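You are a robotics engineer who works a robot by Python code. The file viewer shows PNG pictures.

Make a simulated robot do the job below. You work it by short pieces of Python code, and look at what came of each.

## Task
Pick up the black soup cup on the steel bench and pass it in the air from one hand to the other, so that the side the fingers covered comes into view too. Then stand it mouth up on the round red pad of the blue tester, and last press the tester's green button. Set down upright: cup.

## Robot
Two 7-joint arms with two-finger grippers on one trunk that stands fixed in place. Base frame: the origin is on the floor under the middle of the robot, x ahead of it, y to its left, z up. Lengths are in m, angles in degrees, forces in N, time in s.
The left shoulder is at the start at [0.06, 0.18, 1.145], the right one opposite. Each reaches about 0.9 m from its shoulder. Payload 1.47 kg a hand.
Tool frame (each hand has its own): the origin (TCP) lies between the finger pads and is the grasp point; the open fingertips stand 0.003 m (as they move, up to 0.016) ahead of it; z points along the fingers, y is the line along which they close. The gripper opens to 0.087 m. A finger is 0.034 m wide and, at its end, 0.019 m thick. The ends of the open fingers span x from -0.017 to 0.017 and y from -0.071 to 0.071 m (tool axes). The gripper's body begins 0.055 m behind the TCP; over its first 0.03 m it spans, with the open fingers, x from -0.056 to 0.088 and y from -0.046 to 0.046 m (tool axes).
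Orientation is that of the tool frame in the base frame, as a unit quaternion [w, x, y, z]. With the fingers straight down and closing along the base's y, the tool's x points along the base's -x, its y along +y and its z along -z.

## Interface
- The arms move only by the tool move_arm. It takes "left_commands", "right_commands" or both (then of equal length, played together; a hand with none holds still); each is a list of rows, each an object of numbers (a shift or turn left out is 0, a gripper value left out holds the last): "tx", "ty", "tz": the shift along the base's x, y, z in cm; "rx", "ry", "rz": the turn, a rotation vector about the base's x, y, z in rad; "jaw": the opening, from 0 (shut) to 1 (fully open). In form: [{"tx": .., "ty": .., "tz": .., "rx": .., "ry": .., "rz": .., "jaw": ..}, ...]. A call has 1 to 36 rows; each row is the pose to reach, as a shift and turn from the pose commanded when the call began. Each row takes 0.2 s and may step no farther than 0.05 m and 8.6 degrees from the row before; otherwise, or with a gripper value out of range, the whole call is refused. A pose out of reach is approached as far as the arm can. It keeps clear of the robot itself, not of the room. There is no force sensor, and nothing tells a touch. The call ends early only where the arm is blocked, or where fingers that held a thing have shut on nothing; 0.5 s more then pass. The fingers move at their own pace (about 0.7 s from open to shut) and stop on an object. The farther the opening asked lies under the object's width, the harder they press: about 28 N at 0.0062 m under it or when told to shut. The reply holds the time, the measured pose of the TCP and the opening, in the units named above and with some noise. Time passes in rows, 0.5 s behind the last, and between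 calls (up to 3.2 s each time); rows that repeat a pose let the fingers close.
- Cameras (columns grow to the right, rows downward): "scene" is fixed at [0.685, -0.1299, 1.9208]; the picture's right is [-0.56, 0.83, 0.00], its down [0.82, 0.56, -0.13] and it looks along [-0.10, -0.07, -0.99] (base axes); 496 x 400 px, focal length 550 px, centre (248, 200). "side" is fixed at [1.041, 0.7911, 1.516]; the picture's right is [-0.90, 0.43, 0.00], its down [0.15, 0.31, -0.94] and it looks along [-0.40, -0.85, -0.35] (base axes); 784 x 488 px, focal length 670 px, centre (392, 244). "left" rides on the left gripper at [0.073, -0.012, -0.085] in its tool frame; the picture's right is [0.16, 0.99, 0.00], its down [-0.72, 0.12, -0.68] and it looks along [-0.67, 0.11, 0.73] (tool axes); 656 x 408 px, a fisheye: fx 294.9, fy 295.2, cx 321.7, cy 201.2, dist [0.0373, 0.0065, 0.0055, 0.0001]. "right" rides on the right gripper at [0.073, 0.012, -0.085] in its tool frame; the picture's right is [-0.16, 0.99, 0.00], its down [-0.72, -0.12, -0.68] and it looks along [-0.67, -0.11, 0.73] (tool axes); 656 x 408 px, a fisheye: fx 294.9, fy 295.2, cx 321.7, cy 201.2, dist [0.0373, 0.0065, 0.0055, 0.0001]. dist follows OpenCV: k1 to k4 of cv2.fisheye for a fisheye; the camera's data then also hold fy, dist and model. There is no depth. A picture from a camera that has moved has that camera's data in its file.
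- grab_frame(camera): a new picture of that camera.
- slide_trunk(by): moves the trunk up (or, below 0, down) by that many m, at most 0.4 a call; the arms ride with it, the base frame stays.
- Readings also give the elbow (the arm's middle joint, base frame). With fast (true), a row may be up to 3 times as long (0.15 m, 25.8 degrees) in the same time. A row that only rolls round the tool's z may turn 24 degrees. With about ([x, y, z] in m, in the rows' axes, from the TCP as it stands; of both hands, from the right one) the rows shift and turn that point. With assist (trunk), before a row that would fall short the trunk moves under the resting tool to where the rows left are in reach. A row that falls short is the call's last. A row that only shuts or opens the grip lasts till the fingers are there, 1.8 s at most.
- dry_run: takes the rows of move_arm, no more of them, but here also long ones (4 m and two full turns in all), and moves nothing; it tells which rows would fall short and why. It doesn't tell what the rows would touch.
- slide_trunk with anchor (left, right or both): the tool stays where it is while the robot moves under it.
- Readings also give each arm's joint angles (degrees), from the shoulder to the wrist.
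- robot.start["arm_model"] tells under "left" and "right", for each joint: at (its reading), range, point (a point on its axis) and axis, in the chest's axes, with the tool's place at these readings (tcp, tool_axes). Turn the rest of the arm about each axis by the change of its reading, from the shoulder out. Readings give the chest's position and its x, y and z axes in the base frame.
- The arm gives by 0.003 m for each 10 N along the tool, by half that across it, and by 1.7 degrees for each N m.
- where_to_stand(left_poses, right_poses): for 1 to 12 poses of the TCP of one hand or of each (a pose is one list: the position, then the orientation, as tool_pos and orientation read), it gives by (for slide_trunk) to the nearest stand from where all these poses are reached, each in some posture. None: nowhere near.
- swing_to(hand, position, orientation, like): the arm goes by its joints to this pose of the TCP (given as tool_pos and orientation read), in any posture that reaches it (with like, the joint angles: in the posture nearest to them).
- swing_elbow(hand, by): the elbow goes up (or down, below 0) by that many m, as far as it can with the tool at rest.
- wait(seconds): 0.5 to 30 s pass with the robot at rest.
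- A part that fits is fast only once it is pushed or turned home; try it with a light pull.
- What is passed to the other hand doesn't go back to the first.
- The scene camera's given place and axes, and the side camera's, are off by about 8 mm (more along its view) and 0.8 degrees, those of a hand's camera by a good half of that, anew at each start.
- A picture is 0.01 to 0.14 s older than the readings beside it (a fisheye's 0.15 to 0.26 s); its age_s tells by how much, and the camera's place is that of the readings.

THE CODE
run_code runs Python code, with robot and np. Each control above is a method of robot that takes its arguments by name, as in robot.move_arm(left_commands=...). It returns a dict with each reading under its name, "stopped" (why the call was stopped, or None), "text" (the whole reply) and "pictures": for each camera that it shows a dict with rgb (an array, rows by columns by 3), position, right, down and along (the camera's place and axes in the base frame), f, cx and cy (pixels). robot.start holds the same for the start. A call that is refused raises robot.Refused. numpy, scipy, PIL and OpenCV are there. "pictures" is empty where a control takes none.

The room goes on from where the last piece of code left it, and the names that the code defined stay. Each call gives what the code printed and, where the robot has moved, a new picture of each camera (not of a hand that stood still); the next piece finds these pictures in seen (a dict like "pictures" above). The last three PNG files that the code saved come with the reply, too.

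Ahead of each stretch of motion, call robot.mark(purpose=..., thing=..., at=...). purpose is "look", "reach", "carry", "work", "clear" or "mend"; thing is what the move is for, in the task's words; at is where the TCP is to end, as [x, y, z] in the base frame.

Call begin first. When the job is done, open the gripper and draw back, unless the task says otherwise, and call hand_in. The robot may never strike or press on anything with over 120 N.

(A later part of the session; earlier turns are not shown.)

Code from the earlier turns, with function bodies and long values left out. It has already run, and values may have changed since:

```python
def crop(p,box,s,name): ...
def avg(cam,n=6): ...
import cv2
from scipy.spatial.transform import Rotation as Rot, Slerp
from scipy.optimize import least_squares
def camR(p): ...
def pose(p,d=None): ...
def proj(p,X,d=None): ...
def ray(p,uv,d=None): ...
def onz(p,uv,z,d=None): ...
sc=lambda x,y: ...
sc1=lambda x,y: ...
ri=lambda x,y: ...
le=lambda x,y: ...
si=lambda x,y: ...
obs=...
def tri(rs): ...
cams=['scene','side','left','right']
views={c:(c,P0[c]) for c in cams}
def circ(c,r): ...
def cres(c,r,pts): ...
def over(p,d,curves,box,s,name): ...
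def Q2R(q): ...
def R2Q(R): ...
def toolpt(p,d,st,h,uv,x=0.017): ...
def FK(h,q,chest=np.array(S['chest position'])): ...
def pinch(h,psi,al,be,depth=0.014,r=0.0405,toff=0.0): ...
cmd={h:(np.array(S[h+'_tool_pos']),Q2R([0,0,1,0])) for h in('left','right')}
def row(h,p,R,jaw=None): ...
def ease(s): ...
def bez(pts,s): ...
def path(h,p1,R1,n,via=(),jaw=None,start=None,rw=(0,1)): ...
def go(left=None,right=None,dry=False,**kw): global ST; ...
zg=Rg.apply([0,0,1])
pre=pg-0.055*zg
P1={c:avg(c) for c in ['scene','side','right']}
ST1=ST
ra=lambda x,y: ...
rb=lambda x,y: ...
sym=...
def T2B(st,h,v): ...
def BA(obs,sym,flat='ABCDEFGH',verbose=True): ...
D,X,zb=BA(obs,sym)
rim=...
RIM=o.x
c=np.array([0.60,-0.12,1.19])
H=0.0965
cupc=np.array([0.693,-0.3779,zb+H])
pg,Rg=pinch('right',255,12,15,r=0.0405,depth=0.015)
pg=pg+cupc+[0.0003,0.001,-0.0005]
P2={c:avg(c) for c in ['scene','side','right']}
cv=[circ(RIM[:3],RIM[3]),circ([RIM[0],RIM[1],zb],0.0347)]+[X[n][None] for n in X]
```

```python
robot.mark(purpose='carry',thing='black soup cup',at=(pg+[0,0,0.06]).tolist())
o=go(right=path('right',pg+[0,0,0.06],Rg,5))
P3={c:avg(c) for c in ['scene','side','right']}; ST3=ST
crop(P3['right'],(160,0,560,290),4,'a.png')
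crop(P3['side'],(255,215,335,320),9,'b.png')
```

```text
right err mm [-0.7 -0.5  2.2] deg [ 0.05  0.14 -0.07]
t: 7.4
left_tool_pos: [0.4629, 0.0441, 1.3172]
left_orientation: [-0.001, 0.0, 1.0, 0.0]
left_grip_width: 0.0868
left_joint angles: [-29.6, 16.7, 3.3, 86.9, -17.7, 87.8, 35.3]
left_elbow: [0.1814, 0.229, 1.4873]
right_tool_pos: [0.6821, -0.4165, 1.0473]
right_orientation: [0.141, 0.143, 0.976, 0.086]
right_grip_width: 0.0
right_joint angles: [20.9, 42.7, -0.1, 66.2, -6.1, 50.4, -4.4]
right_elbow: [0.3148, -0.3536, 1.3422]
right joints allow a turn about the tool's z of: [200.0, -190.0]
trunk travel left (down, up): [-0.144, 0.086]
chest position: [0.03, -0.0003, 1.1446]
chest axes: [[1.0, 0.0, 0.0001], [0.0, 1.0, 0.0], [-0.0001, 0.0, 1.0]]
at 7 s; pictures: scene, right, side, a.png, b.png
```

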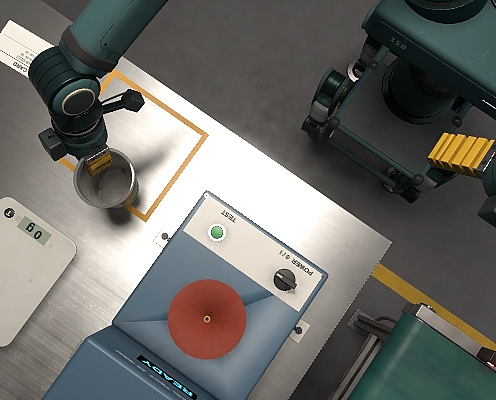

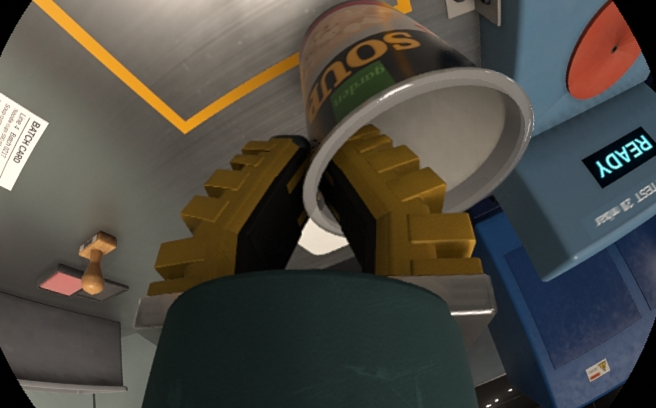

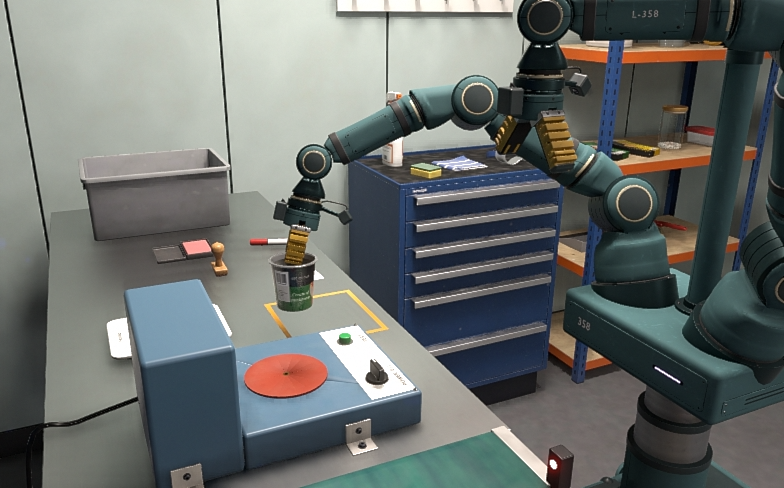

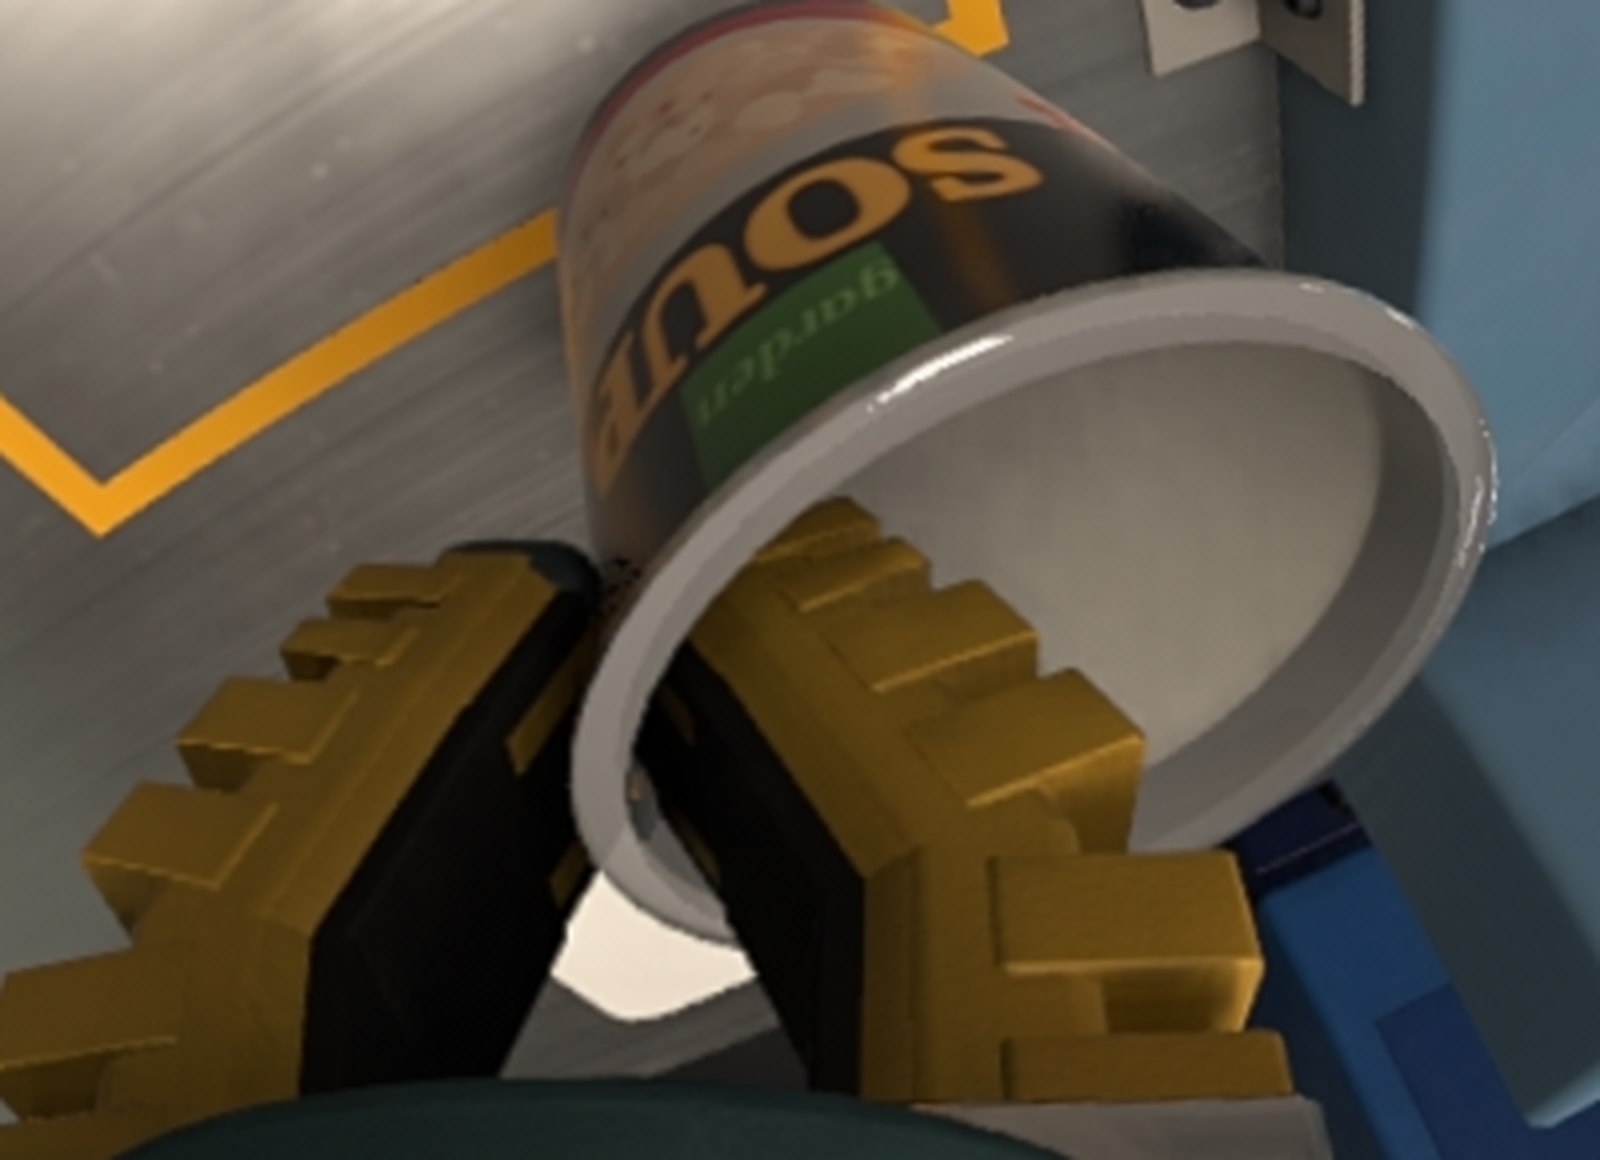

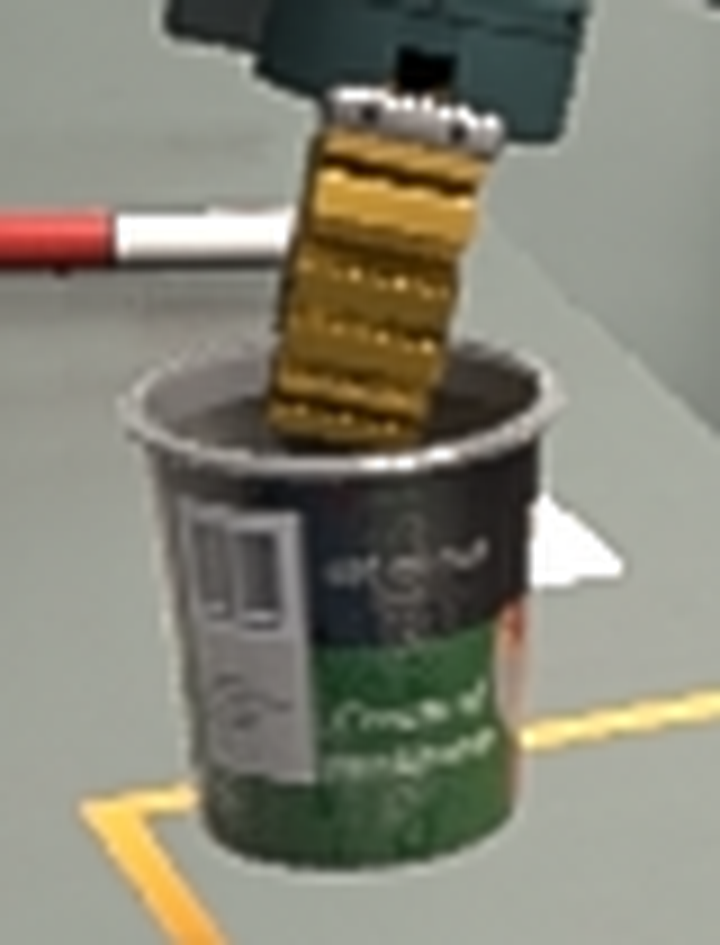

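```python
views['r3']=('right',P3['right']); views['s3']=('side',P3['side'])
r3=lambda x,y:('r3',(x/4+160,y/4)); s3=lambda x,y:('s3',(x/9+255,y/9+215))
RR=0.0482; RB=0.0347; HH=0.0949   # lip mid-plane above the base
def cupR(x): return Rot.from_rotvec([x[3],x[4],0])
def cupcurves(x): 
    R=cupR(x); return [R.apply(circ([0,0,0],RR))+x[:3],R.apply(circ([0,0,-HH],RB))+x[:3]]
def sdist(q,uv):
    a=q[:-1];d=q[1:]-a; t=np.clip(((uv-a)*d).sum(1)/(d*d).sum(1),0,1); e=np.linalg.norm(a+t[:,None]*d-uv,axis=1).min()
    return e*(1 if cv2.pointPolygonTest(q.astype(np.float32).reshape(-1,1,2),(float(uv[0]),float(uv[1])),False)>0 else -1)
def fitcup(rimp,basep,x0,w={}):
    def res(x):
        cv=cupcurves(x); out=[]
        for k,pts in enumerate((rimp,basep)):
            cache={}
            for c,uv in pts:
                if c not in cache: cache[c]=proj(views[c][1],cv[k],D[views[c][0]])
                out.append(sdist(cache[c],np.array(uv))*w.get(c,1))
        return np.array(out)
    o=least_squares(res,x0,x_scale=[.001]*3+[.02]*2); print('cup',o.x[:3].round(4),'tilt',np.degrees(o.x[3:]).round(1),o.fun.round(1)); return o.x
rim3=[r3(570,780),r3(1498,480),r3(1230,267),r3(1000,312),r3(800,425),r3(650,570),r3(600,870),r3(680,928),r3(1400,305),r3(1440,635),r3(1300,770),r3(1210,828)]
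base3=[r3(560,185),r3(600,97),r3(680,35),r3(760,5)]
rim3s=[s3(118,405),s3(568,392),s3(340,476)]; base3s=[s3(350,872),s3(205,830),s3(518,810),s3(260,862),s3(450,856)]
x0=np.r_[cupc+[0,0,.06],0,0]
xa=fitcup(rim3,base3,x0); xc=fitcup(rim3+rim3s,base3+base3s,x0,{'r3':.4})
prof_closed=np.array([toolpt(P3['right'],D['right'],ST3,'right',r3(*u)[1],.0165) for u in [(878,525),(925,560),(1037,632),(1145,737),(1263,960),(1320,1105)]]); print(prof_closed.round(4))
Rr_now=Q2R(ST3['right_orientation']); pr_now=np.array(ST3['right_tool_pos'])
cup_in_r=(Rr_now.inv().apply(xc[:3]-pr_now),Rr_now.inv().apply(cupR(xc).apply([0,0,1]))); print(cup_in_r)
print('alpha',np.degrees(np.arcsin(cup_in_r[1][1])),'beta',np.degrees(np.arctan2(-cup_in_r[1][0],-cup_in_r[1][2])))
print('tcp in cup',Rot.from_euler('z',15,degrees=True).apply(cupR(xc).inv().apply(pr_now-xc[:3])))
```

```text
cup [ 0.6924 -0.3755  1.0582] tilt [ 1.8 -1.3] [-0.  -1.5  0.3 -0.5  0.  -0.1 -0.5 -0.1  0.1 -1.4  1.2  2.1 -0.2 -0.7
  1.   1.3]
cup [ 0.692  -0.3755  1.0585] tilt [ 1.8 -1.1] [ 0.1 -0.3  0.2 -0.2 -0.  -0.1 -0.   0.1  0.3 -0.4  0.6  0.9  0.6 -0.
 -0.3  0.1 -0.   0.7  0.8  0.2  0.7 -0.3  0.4  0.2]
[[ 0.0165  0.0269  0.0074]
 [ 0.0165  0.0301  0.0006]
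 [ 0.0165  0.0372 -0.0117]
 [ 0.0165  0.0419 -0.0255]
 [ 0.0165  0.0434 -0.0466]
 [ 0.0165  0.0433 -0.0571]]
(array([ 0.00052317,  0.04356091, -0.00244346]), array([-0.24222912,  0.17328118, -0.95461965]))
alpha 9.978648964843506 beta 14.237968285570632
tcp in cup [ 0.00094788 -0.0425177  -0.00975413]
at 7 s; pictures: none, as the robot has not moved
```

```python
def align(a,b):
    a=a/np.linalg.norm(a); ax=np.cross(a,b); return Rot.from_rotvec(ax/np.linalg.norm(ax)*np.arccos(a@b))
hc=np.array([0.61,-0.27,1.135])
Rh=Rot.from_euler('z',20,degrees=True)*align(Rg.apply(cup_in_r[1]),np.array([0,0,1.]))*Rg
ph=hc-Rh.apply(cup_in_r[0])
pl,Rl=pinch('left',95,12,28,r=0.0415,depth=0.014,toff=-0.003); pl=pl+hc; zl=Rl.apply([0,0,1])
prel=pl-0.058*zl
pr_path=path('right',ph,Rh,11,via=[cmd['right'][0]+[0,0,.06]])
pl_path=path('left',prel,Rl,15,via=[prel-0.09*zl+[0,.04,0]],jaw=(1,0.30))
go(left=pl_path,right=pr_path,dry=True)
pp,Rp=pinch('left',108,12,28,r=0.0415,depth=0.014,toff=-0.003); pp=pp+X['pad']+[0,0,HH]
go(left=pl_path+[(pl,Rl,.3),(pl,Rl,.3),(pp+[0,0,.04],Rp,0),(pp,Rp,0)],right=pr_path+[pr_path[-1]]*5+[(ph+[-.05,-.1,.1],Rh,.3)],dry=True)
print(ph,pl,prel,np.linalg.norm(pp-.192*Rp.apply([0,0,1])-[.06,.18,1.145]))
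```

```text
DRY: every row is in reach
DRY: every row is in reach
[ 0.61470201 -0.31226754  1.12524587] [ 0.60339445 -0.22891939  1.121     ] [ 0.57534074 -0.22068574  1.17109188] 0.6698499004360406
at 7 s; pictures: scene, side
```

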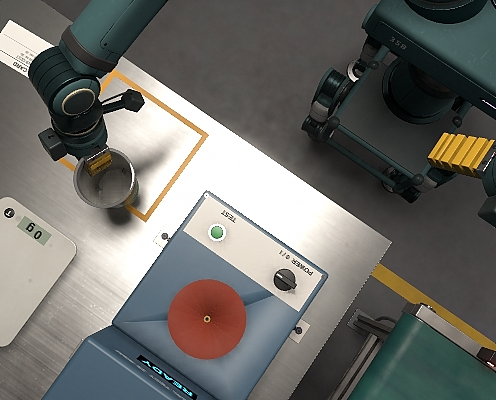

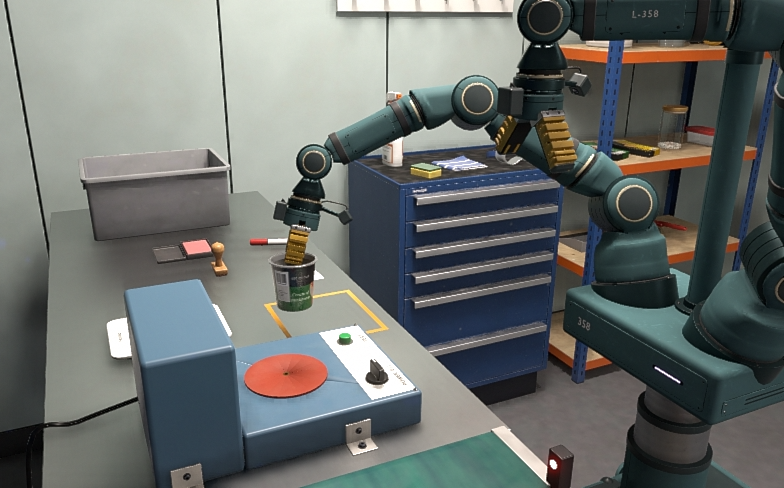

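```python
robot.mark(purpose='carry',thing='black soup cup',at=ph.tolist())
o=go(left=pl_path,right=pr_path)
P4={c:avg(c) for c in cams}; ST4=ST
def cup_from(st,h,ci):
    R=Q2R(st[h+'_orientation']); c=R.apply(ci[0])+st[h+'_tool_pos']; return np.r_[c,align(np.array([0,0,1.]),R.apply(ci[1])).as_rotvec()[:2]]
x4=cup_from(ST4,'right',cup_in_r); print(x4)
cv=cupcurves(x4)+[X[n][None] for n in X]
over(P4['right'],D['right'],cv,(160,0,656,290),3,'a.png')
over(P4['left'],D['left'],cv,(0,0,520,330),3,'b.png')
over(P4['side'],D['side'],cupcurves(x4),(300,100,480,300),5,'c.png')
```

```text
left err mm [0.9 0.3 0. ] deg [-0.1   0.18 -0.2 ]
right err mm [-1.4 -0.2  1.3] deg [0.27 0.3  0.17]
t: 10.8
left_tool_pos: [0.5762, -0.2204, 1.1711]
left_orientation: [0.243, -0.066, 0.963, -0.092]
left_grip_width: 0.0287
left_joint angles: [-46.7, 48.4, -3.7, 76.6, -34.7, 46.0, 69.8]
left_elbow: [0.265, 0.0495, 1.4178]
right_tool_pos: [0.6133, -0.3125, 1.1265]
right_orientation: [0.117, -0.032, 0.988, 0.094]
right_grip_width: 0.0
right_joint angles: [14.4, 26.6, 4.3, 86.2, -9.8, 52.9, -11.9]
right_elbow: [0.2516, -0.3287, 1.4202]
left joints allow a turn about the tool's z of: [260.0, -160.0]
right joints allow a turn about the tool's z of: [220.0, -190.0]
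trunk travel left (down, up): [-0.144, 0.086]
chest position: [0.0301, -0.0003, 1.1446]
chest axes: [[1.0, 0.0, 0.0], [0.0, 1.0, 0.0], [0.0, 0.0, 1.0]]
[ 0.60852811 -0.27029226  1.13647659  0.0046651   0.00530275]
at 11 s; pictures: scene, right, left, side, a.png, b.png, c.png
```

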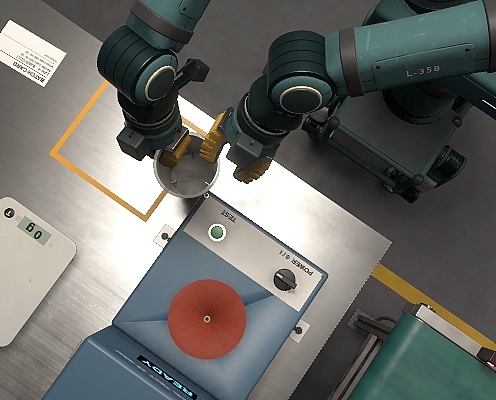

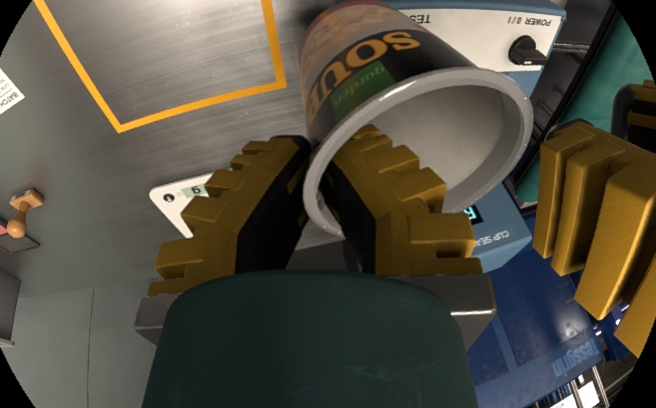

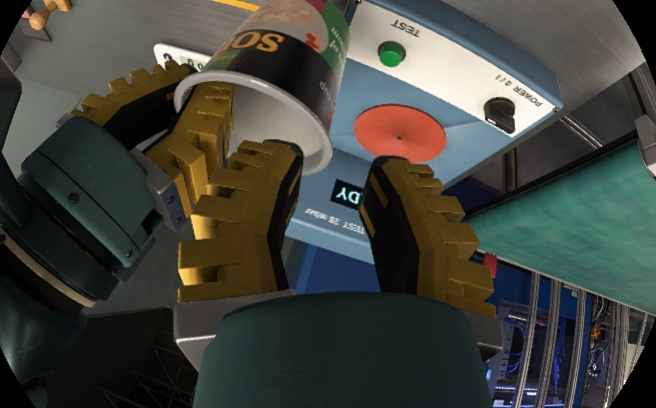

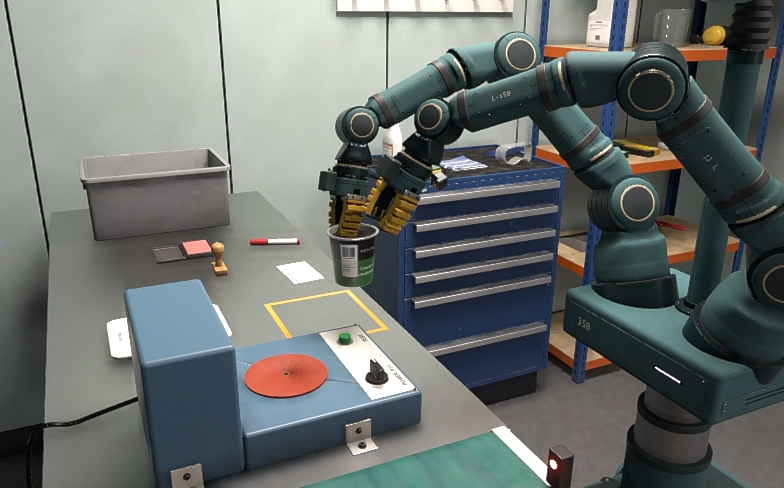

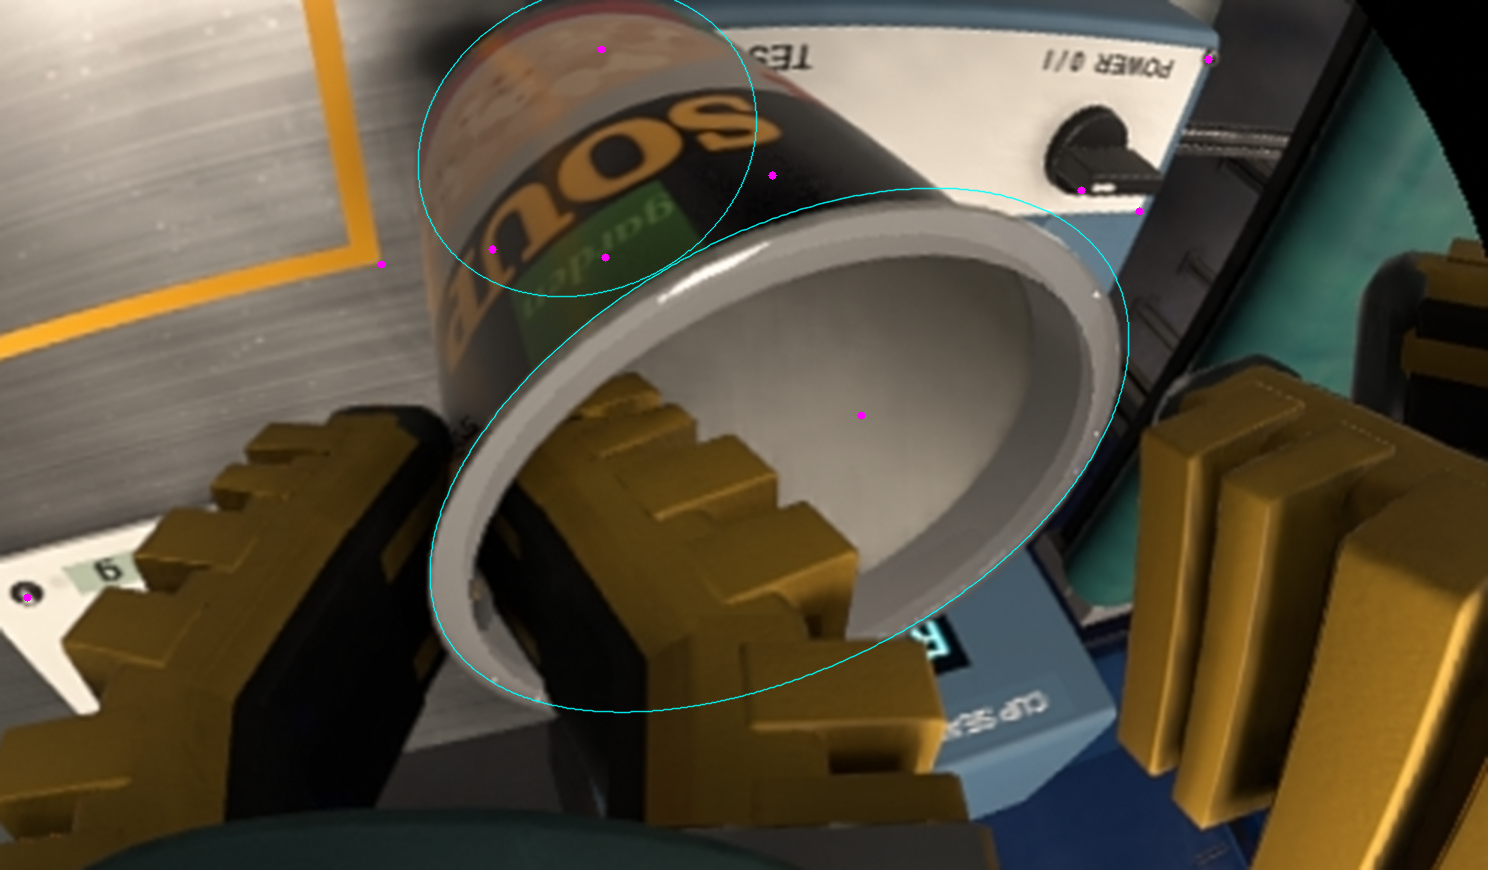

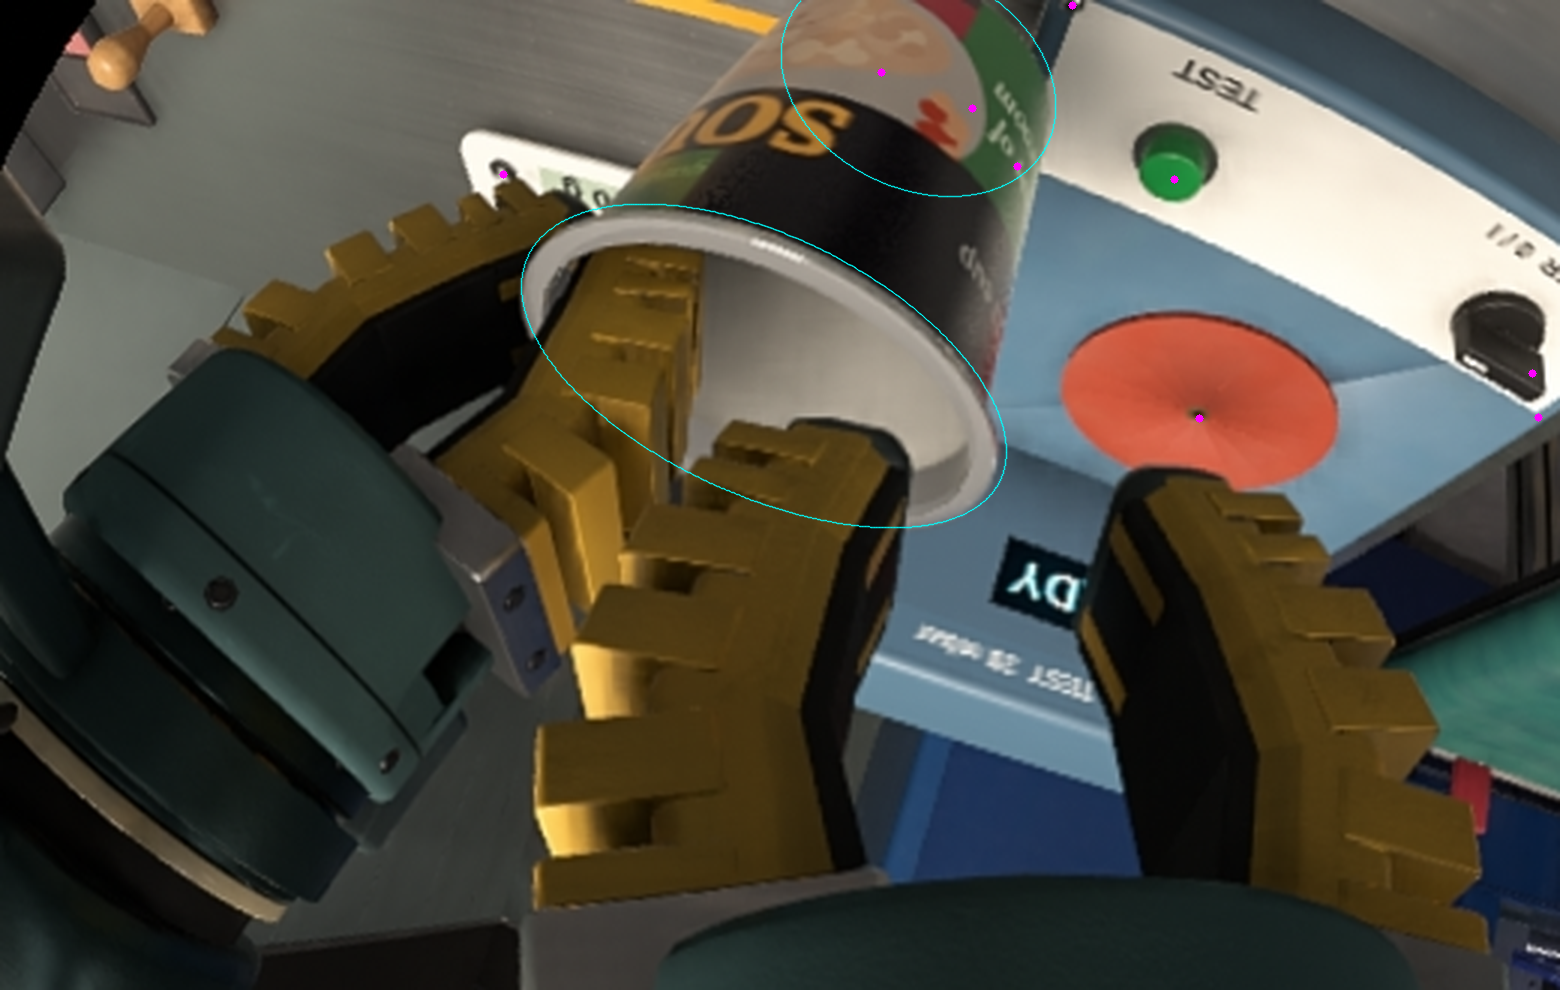

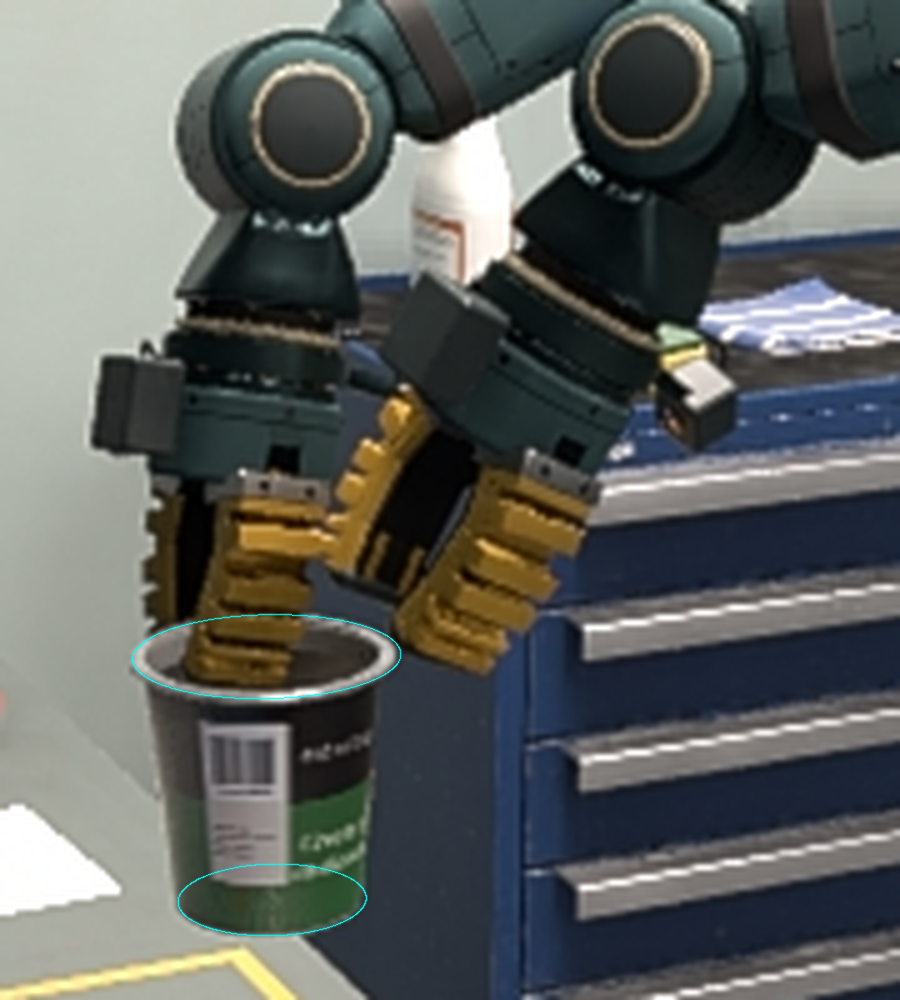

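```python
views['l4']=('left',P4['left']); views['r4']=('right',P4['right']); views['s4']=('side',P4['side'])
l4=lambda x,y:('l4',(x/3,y/3)); r4=lambda x,y:('r4',(x/3+160,y/3)); s4=lambda x,y:('s4',(x/5+300,y/5+100)); r2=lambda x,y:('r2',(x/4+160,y/4))
obs['btn'].append(l4(1172,174)); obs['pad'].append(l4(1198,414)); obs['T']+= [l4(502,171),r4(26,594)]; obs['s1'].append(l4(1075,3))
obs['C']+=[r4(380,261),r3(1010,44)]; obs['s2'].append(r4(1210,57)); obs['p4'].append(r4(1141,209)); obs['D']+=[r3(101,539),r2(84,736)]; obs['bolt1'].append(r2(1392,104))
sym+=[(ST4,'left',l4(574,642),l4(1439,730)),(ST4,'left',l4(620,551),l4(1396,641)),(ST4,'left',l4(537,808),l4(1481,873)),(ST4,'left',l4(715,443),l4(1302,520)),(ST4,'left',l4(682,478),l4(1330,563))]
D,X,zb=BA(obs,sym,verbose=False)
o=least_squares(lambda x:cres(x[:3],x[3],rim),RIM,diff_step=1e-3); print(o.x); RIM=o.x; RR=RIM[3]; HH=RIM[2]-zb
rim4=[l4(520,290),l4(650,207),l4(800,243),l4(930,328),l4(1005,450),l4(970,508),l4(915,524),l4(560,223)]
rim4r=[r4(430,585),r4(1121,350),r4(920,202),r4(750,235),r4(600,322),r4(490,425),r4(1030,540),r4(900,627),r4(500,690)]
x4l=fitcup(rim4+[s4(134,658),s4(402,655)],[s4(270,933),s4(178,903),s4(368,897)],x4,{'l4':.5})
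x4r=fitcup(rim4r+[s4(134,658),s4(402,655)],[s4(270,933),s4(178,903),s4(368,897),r4(421,150),r4(450,75)],x4,{'r4':.5})
```

```text
cost 40.34943813573254 bench 0.9018572217467778 0.001918821940452118
scene [-2.1  0.  19.3] [-0.69  1.03 -0.77]
side [ 3.5  0.6 -4.8] [ 0.86  0.11 -0.29]
left [-2.7 -0.7 -5.9] [ 0.04 -0.2   0.21]
right [ 1.9  1.3 -0.5] [-0.92  0.09 -0.21]
btn [ 0.6607 -0.191   0.9715] [1.3 0.8 1.8] [[0.0, -0.5], [-0.1, 0.3], [0.0, 0.4], [0.3, 0.3]]
pad [ 0.7889 -0.1214  0.9648] [1.5 0.9 1.7] [[0.1, -0.3], [-0.1, 0.4], [-0.1, 0.2], [-0.1, -0.3], [0.2, 0.4]]
p3 [ 0.6915 -0.2412  0.9615] [1.3 0.7 1.8] [[-0.4, 0.1], [0.1, -0.2], [-0.0, -0.0], [0.3, -0.3]]
[[ 0.0166  0.0466 -0.0327]
 [ 0.0165  0.0462 -0.019 ]
 [ 0.0163  0.0429 -0.0047]
 [ 0.0164  0.0417  0.0038]
 [ 0.0172  0.0364 -0.0729]
 [ 0.0167  0.046  -0.0314]
 [ 0.0168  0.0453 -0.0176]
 [ 0.0169  0.0435 -0.0505]
 [ 0.0162  0.0398  0.0058]
 [ 0.0157  0.0421 -0.002 ]]
[ 0.69472756 -0.37839721  0.99698386  0.04817539]
cup [ 0.6101 -0.2705  1.1359] tilt [0.1 0.8] [ 0.   0.1  0.   0.3 -0.   0.1  0.1 -0.1  0.3 -0.5 -0.2 -0.5 -0.2]
cup [ 0.6112 -0.2704  1.1345] tilt [0.6 0.8] [ 0.3  0.9  0.4 -0.4  0.2 -0.1 -0.5  0.7 -0.4  0.7 -0.9  0.7 -0.1 -0.4
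  0.1  0.4]
at 11 s; pictures: none, as the robot has not moved
```

```python
hc=np.array([0.6104,-0.2705,1.1353])
pl,Rl=pinch('left',95,12,28,r=0.042,depth=0.013,toff=-0.003); pl=pl+hc
robot.mark(purpose='reach',thing='black soup cup',at=pl.tolist())
pth=path('left',pl,Rl,7,via=[pl+[-0.006,0.005,0.034]])
o=go(left=pth+[(pl,Rl,0.18),(pl,Rl,0.0)])
P5={c:avg(c) for c in cams}; ST5=ST
crop(P5['right'],(160,0,656,290),3,'a.png')
crop(P5['left'],(0,0,520,330),3,'b.png')
crop(P5['side'],(300,130,450,300),6,'c.png')
```

```text
left err mm [ 0.5 -0.5  0.7] deg [ 0.1   0.09 -0.02]
t: 13.6
left_tool_pos: [0.6043, -0.2294, 1.123]
left_orientation: [0.244, -0.067, 0.963, -0.09]
left_grip_width: 0.0
left_joint angles: [-44.7, 55.0, -4.6, 72.6, -34.9, 42.5, 69.6]
left_elbow: [0.2918, 0.0315, 1.3863]
right_tool_pos: [0.6132, -0.3126, 1.1264]
right_orientation: [0.118, -0.03, 0.988, 0.092]
right_grip_width: 0.0
right_joint angles: [14.4, 26.6, 4.2, 86.3, -9.8, 52.9, -11.7]
right_elbow: [0.2516, -0.3287, 1.4202]
left joints allow a turn about the tool's z of: [250.0, -90.0]
trunk travel left (down, up): [-0.144, 0.086]
chest position: [0.0301, -0.0003, 1.1446]
chest axes: [[1.0, 0.0, 0.0], [0.0, 1.0, 0.0], [0.0, 0.0, 1.0]]
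at 14 s; pictures: scene, left, side, a.png, b.png, c.png
```

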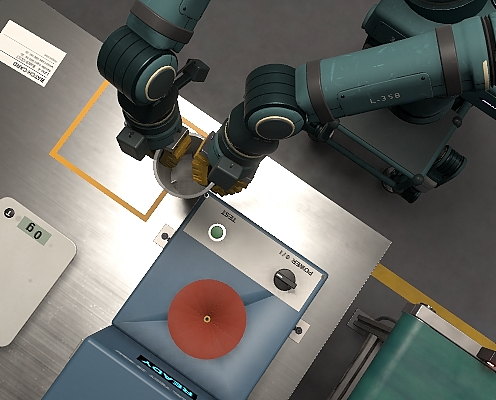

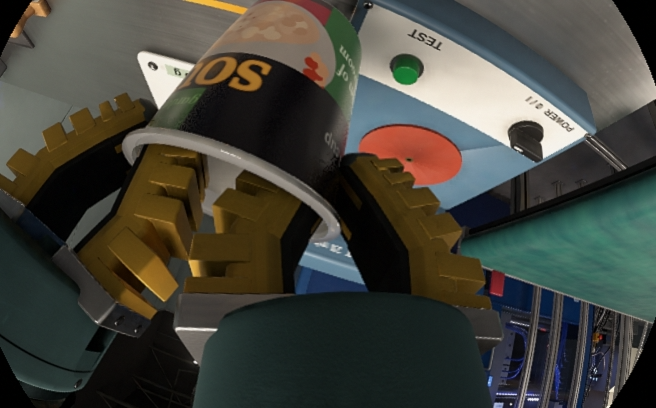

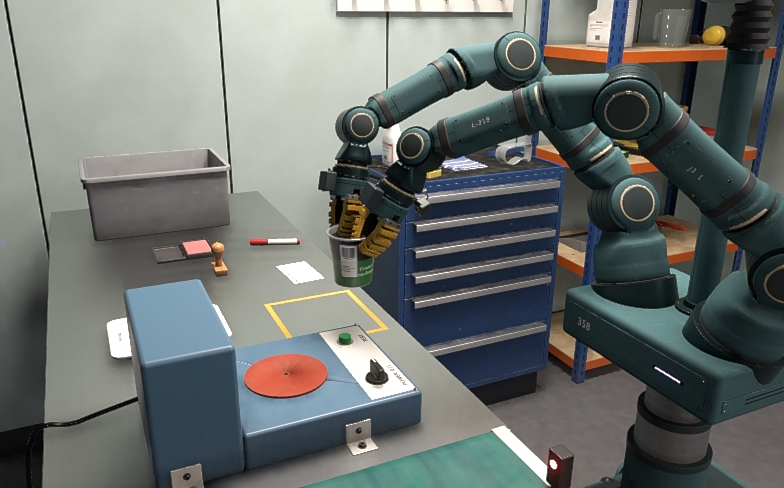

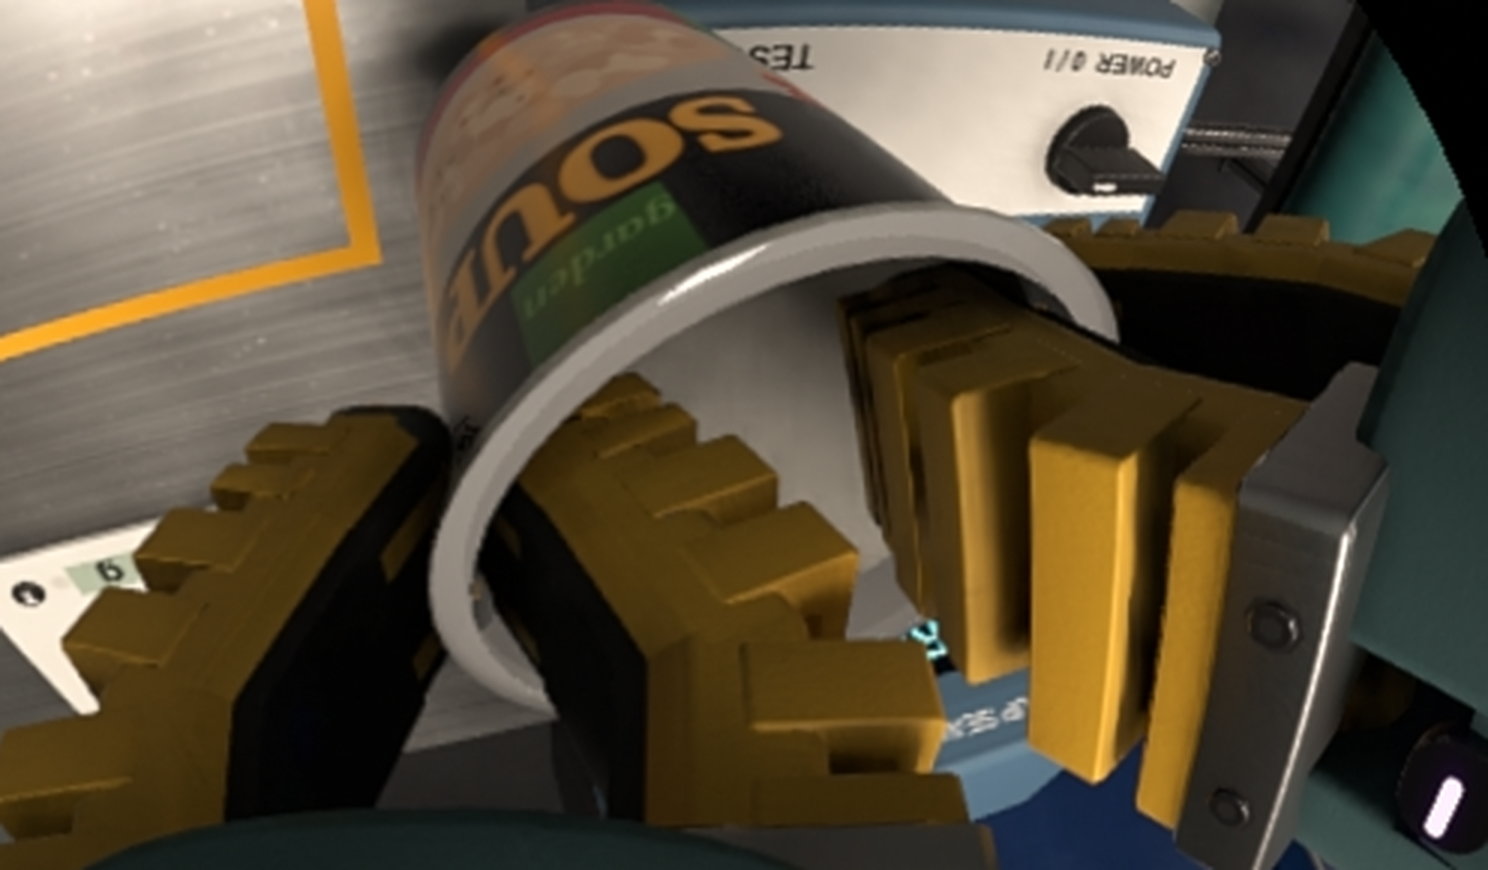

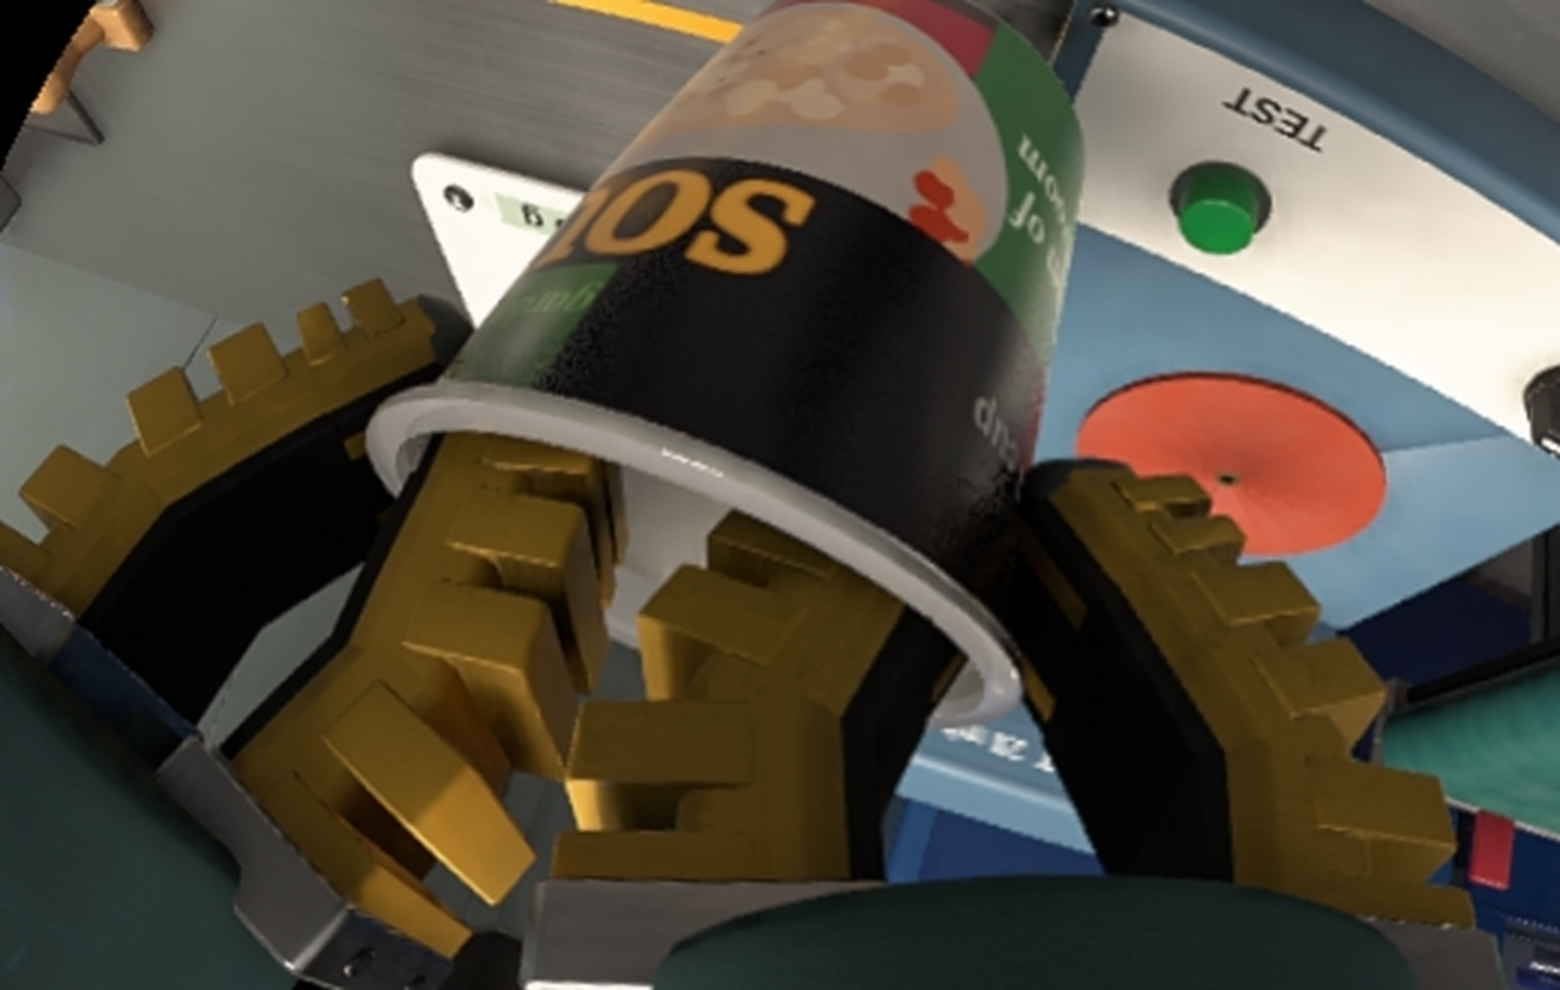

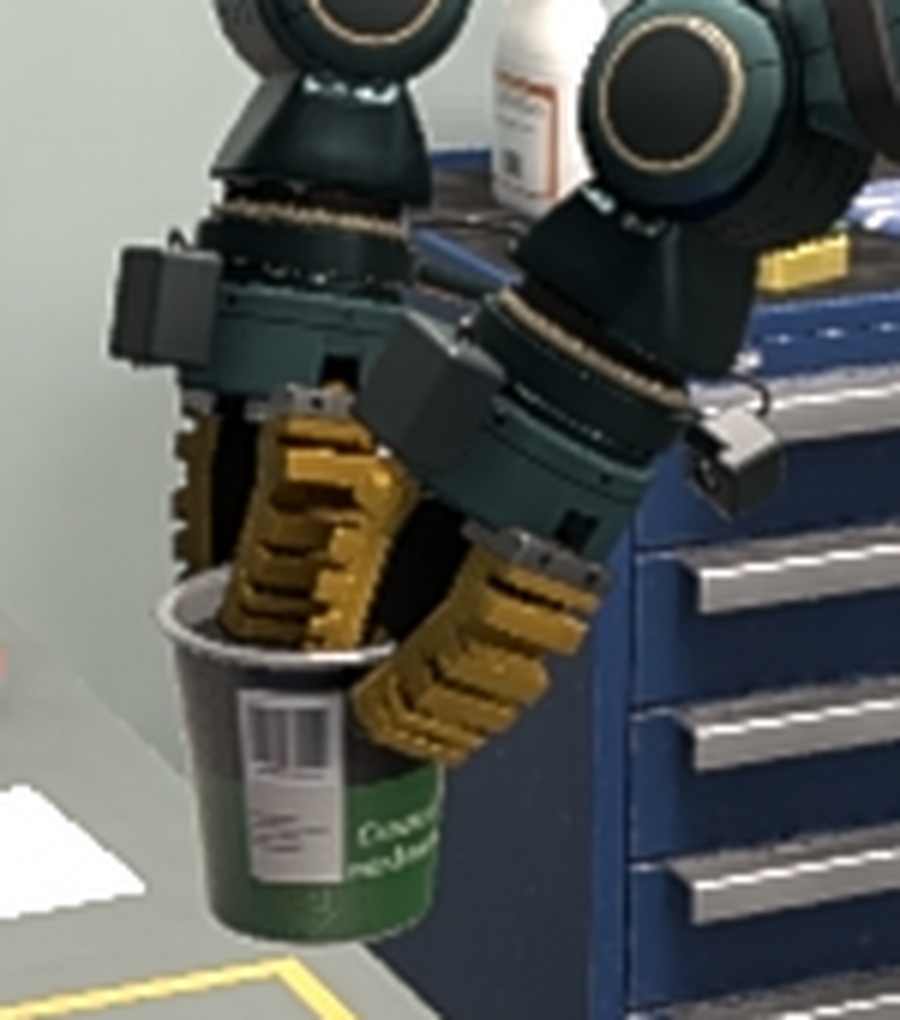

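```python
zh=Rh.apply([0,0,1]); pw=np.array([0.585,-0.385,1.20])
robot.mark(purpose='clear',thing='black soup cup',at=pw.tolist())
o=go(right=[(ph,Rh,0.28)]+path('right',pw,Rh,9,via=[ph-0.045*zh,ph-0.075*zh]))
P6={c:avg(c) for c in cams}; ST6=ST
crop(P6['left'],(0,0,520,330),3,'a.png')
crop(P6['side'],(310,200,410,300),9,'b.png')
crop(P6['scene'],(135,115,245,225),8,'c.png')
```

```text
right err mm [ 0.6 -1.   0.8] deg [ 0.08  0.09 -0.11]
t: 16.5
left_tool_pos: [0.6042, -0.2295, 1.1228]
left_orientation: [0.243, -0.066, 0.964, -0.092]
left_grip_width: 0.0
left_joint angles: [-44.7, 54.9, -4.5, 72.7, -34.9, 42.5, 69.4]
left_elbow: [0.2918, 0.0315, 1.3863]
right_tool_pos: [0.5856, -0.386, 1.2008]
right_orientation: [0.119, -0.03, 0.988, 0.092]
right_grip_width: 0.0256
right_joint angles: [19.5, 21.0, 3.8, 78.5, -6.4, 65.6, -20.0]
right_elbow: [0.2177, -0.3415, 1.431]
right joints allow a turn about the tool's z of: [230.0, -160.0]
trunk travel left (down, up): [-0.144, 0.086]
chest position: [0.0301, -0.0003, 1.1446]
chest axes: [[1.0, 0.0, 0.0], [0.0, 1.0, 0.0], [0.0, 0.0, 1.0]]
at 16 s; pictures: scene, right, side, a.png, b.png, c.png
```

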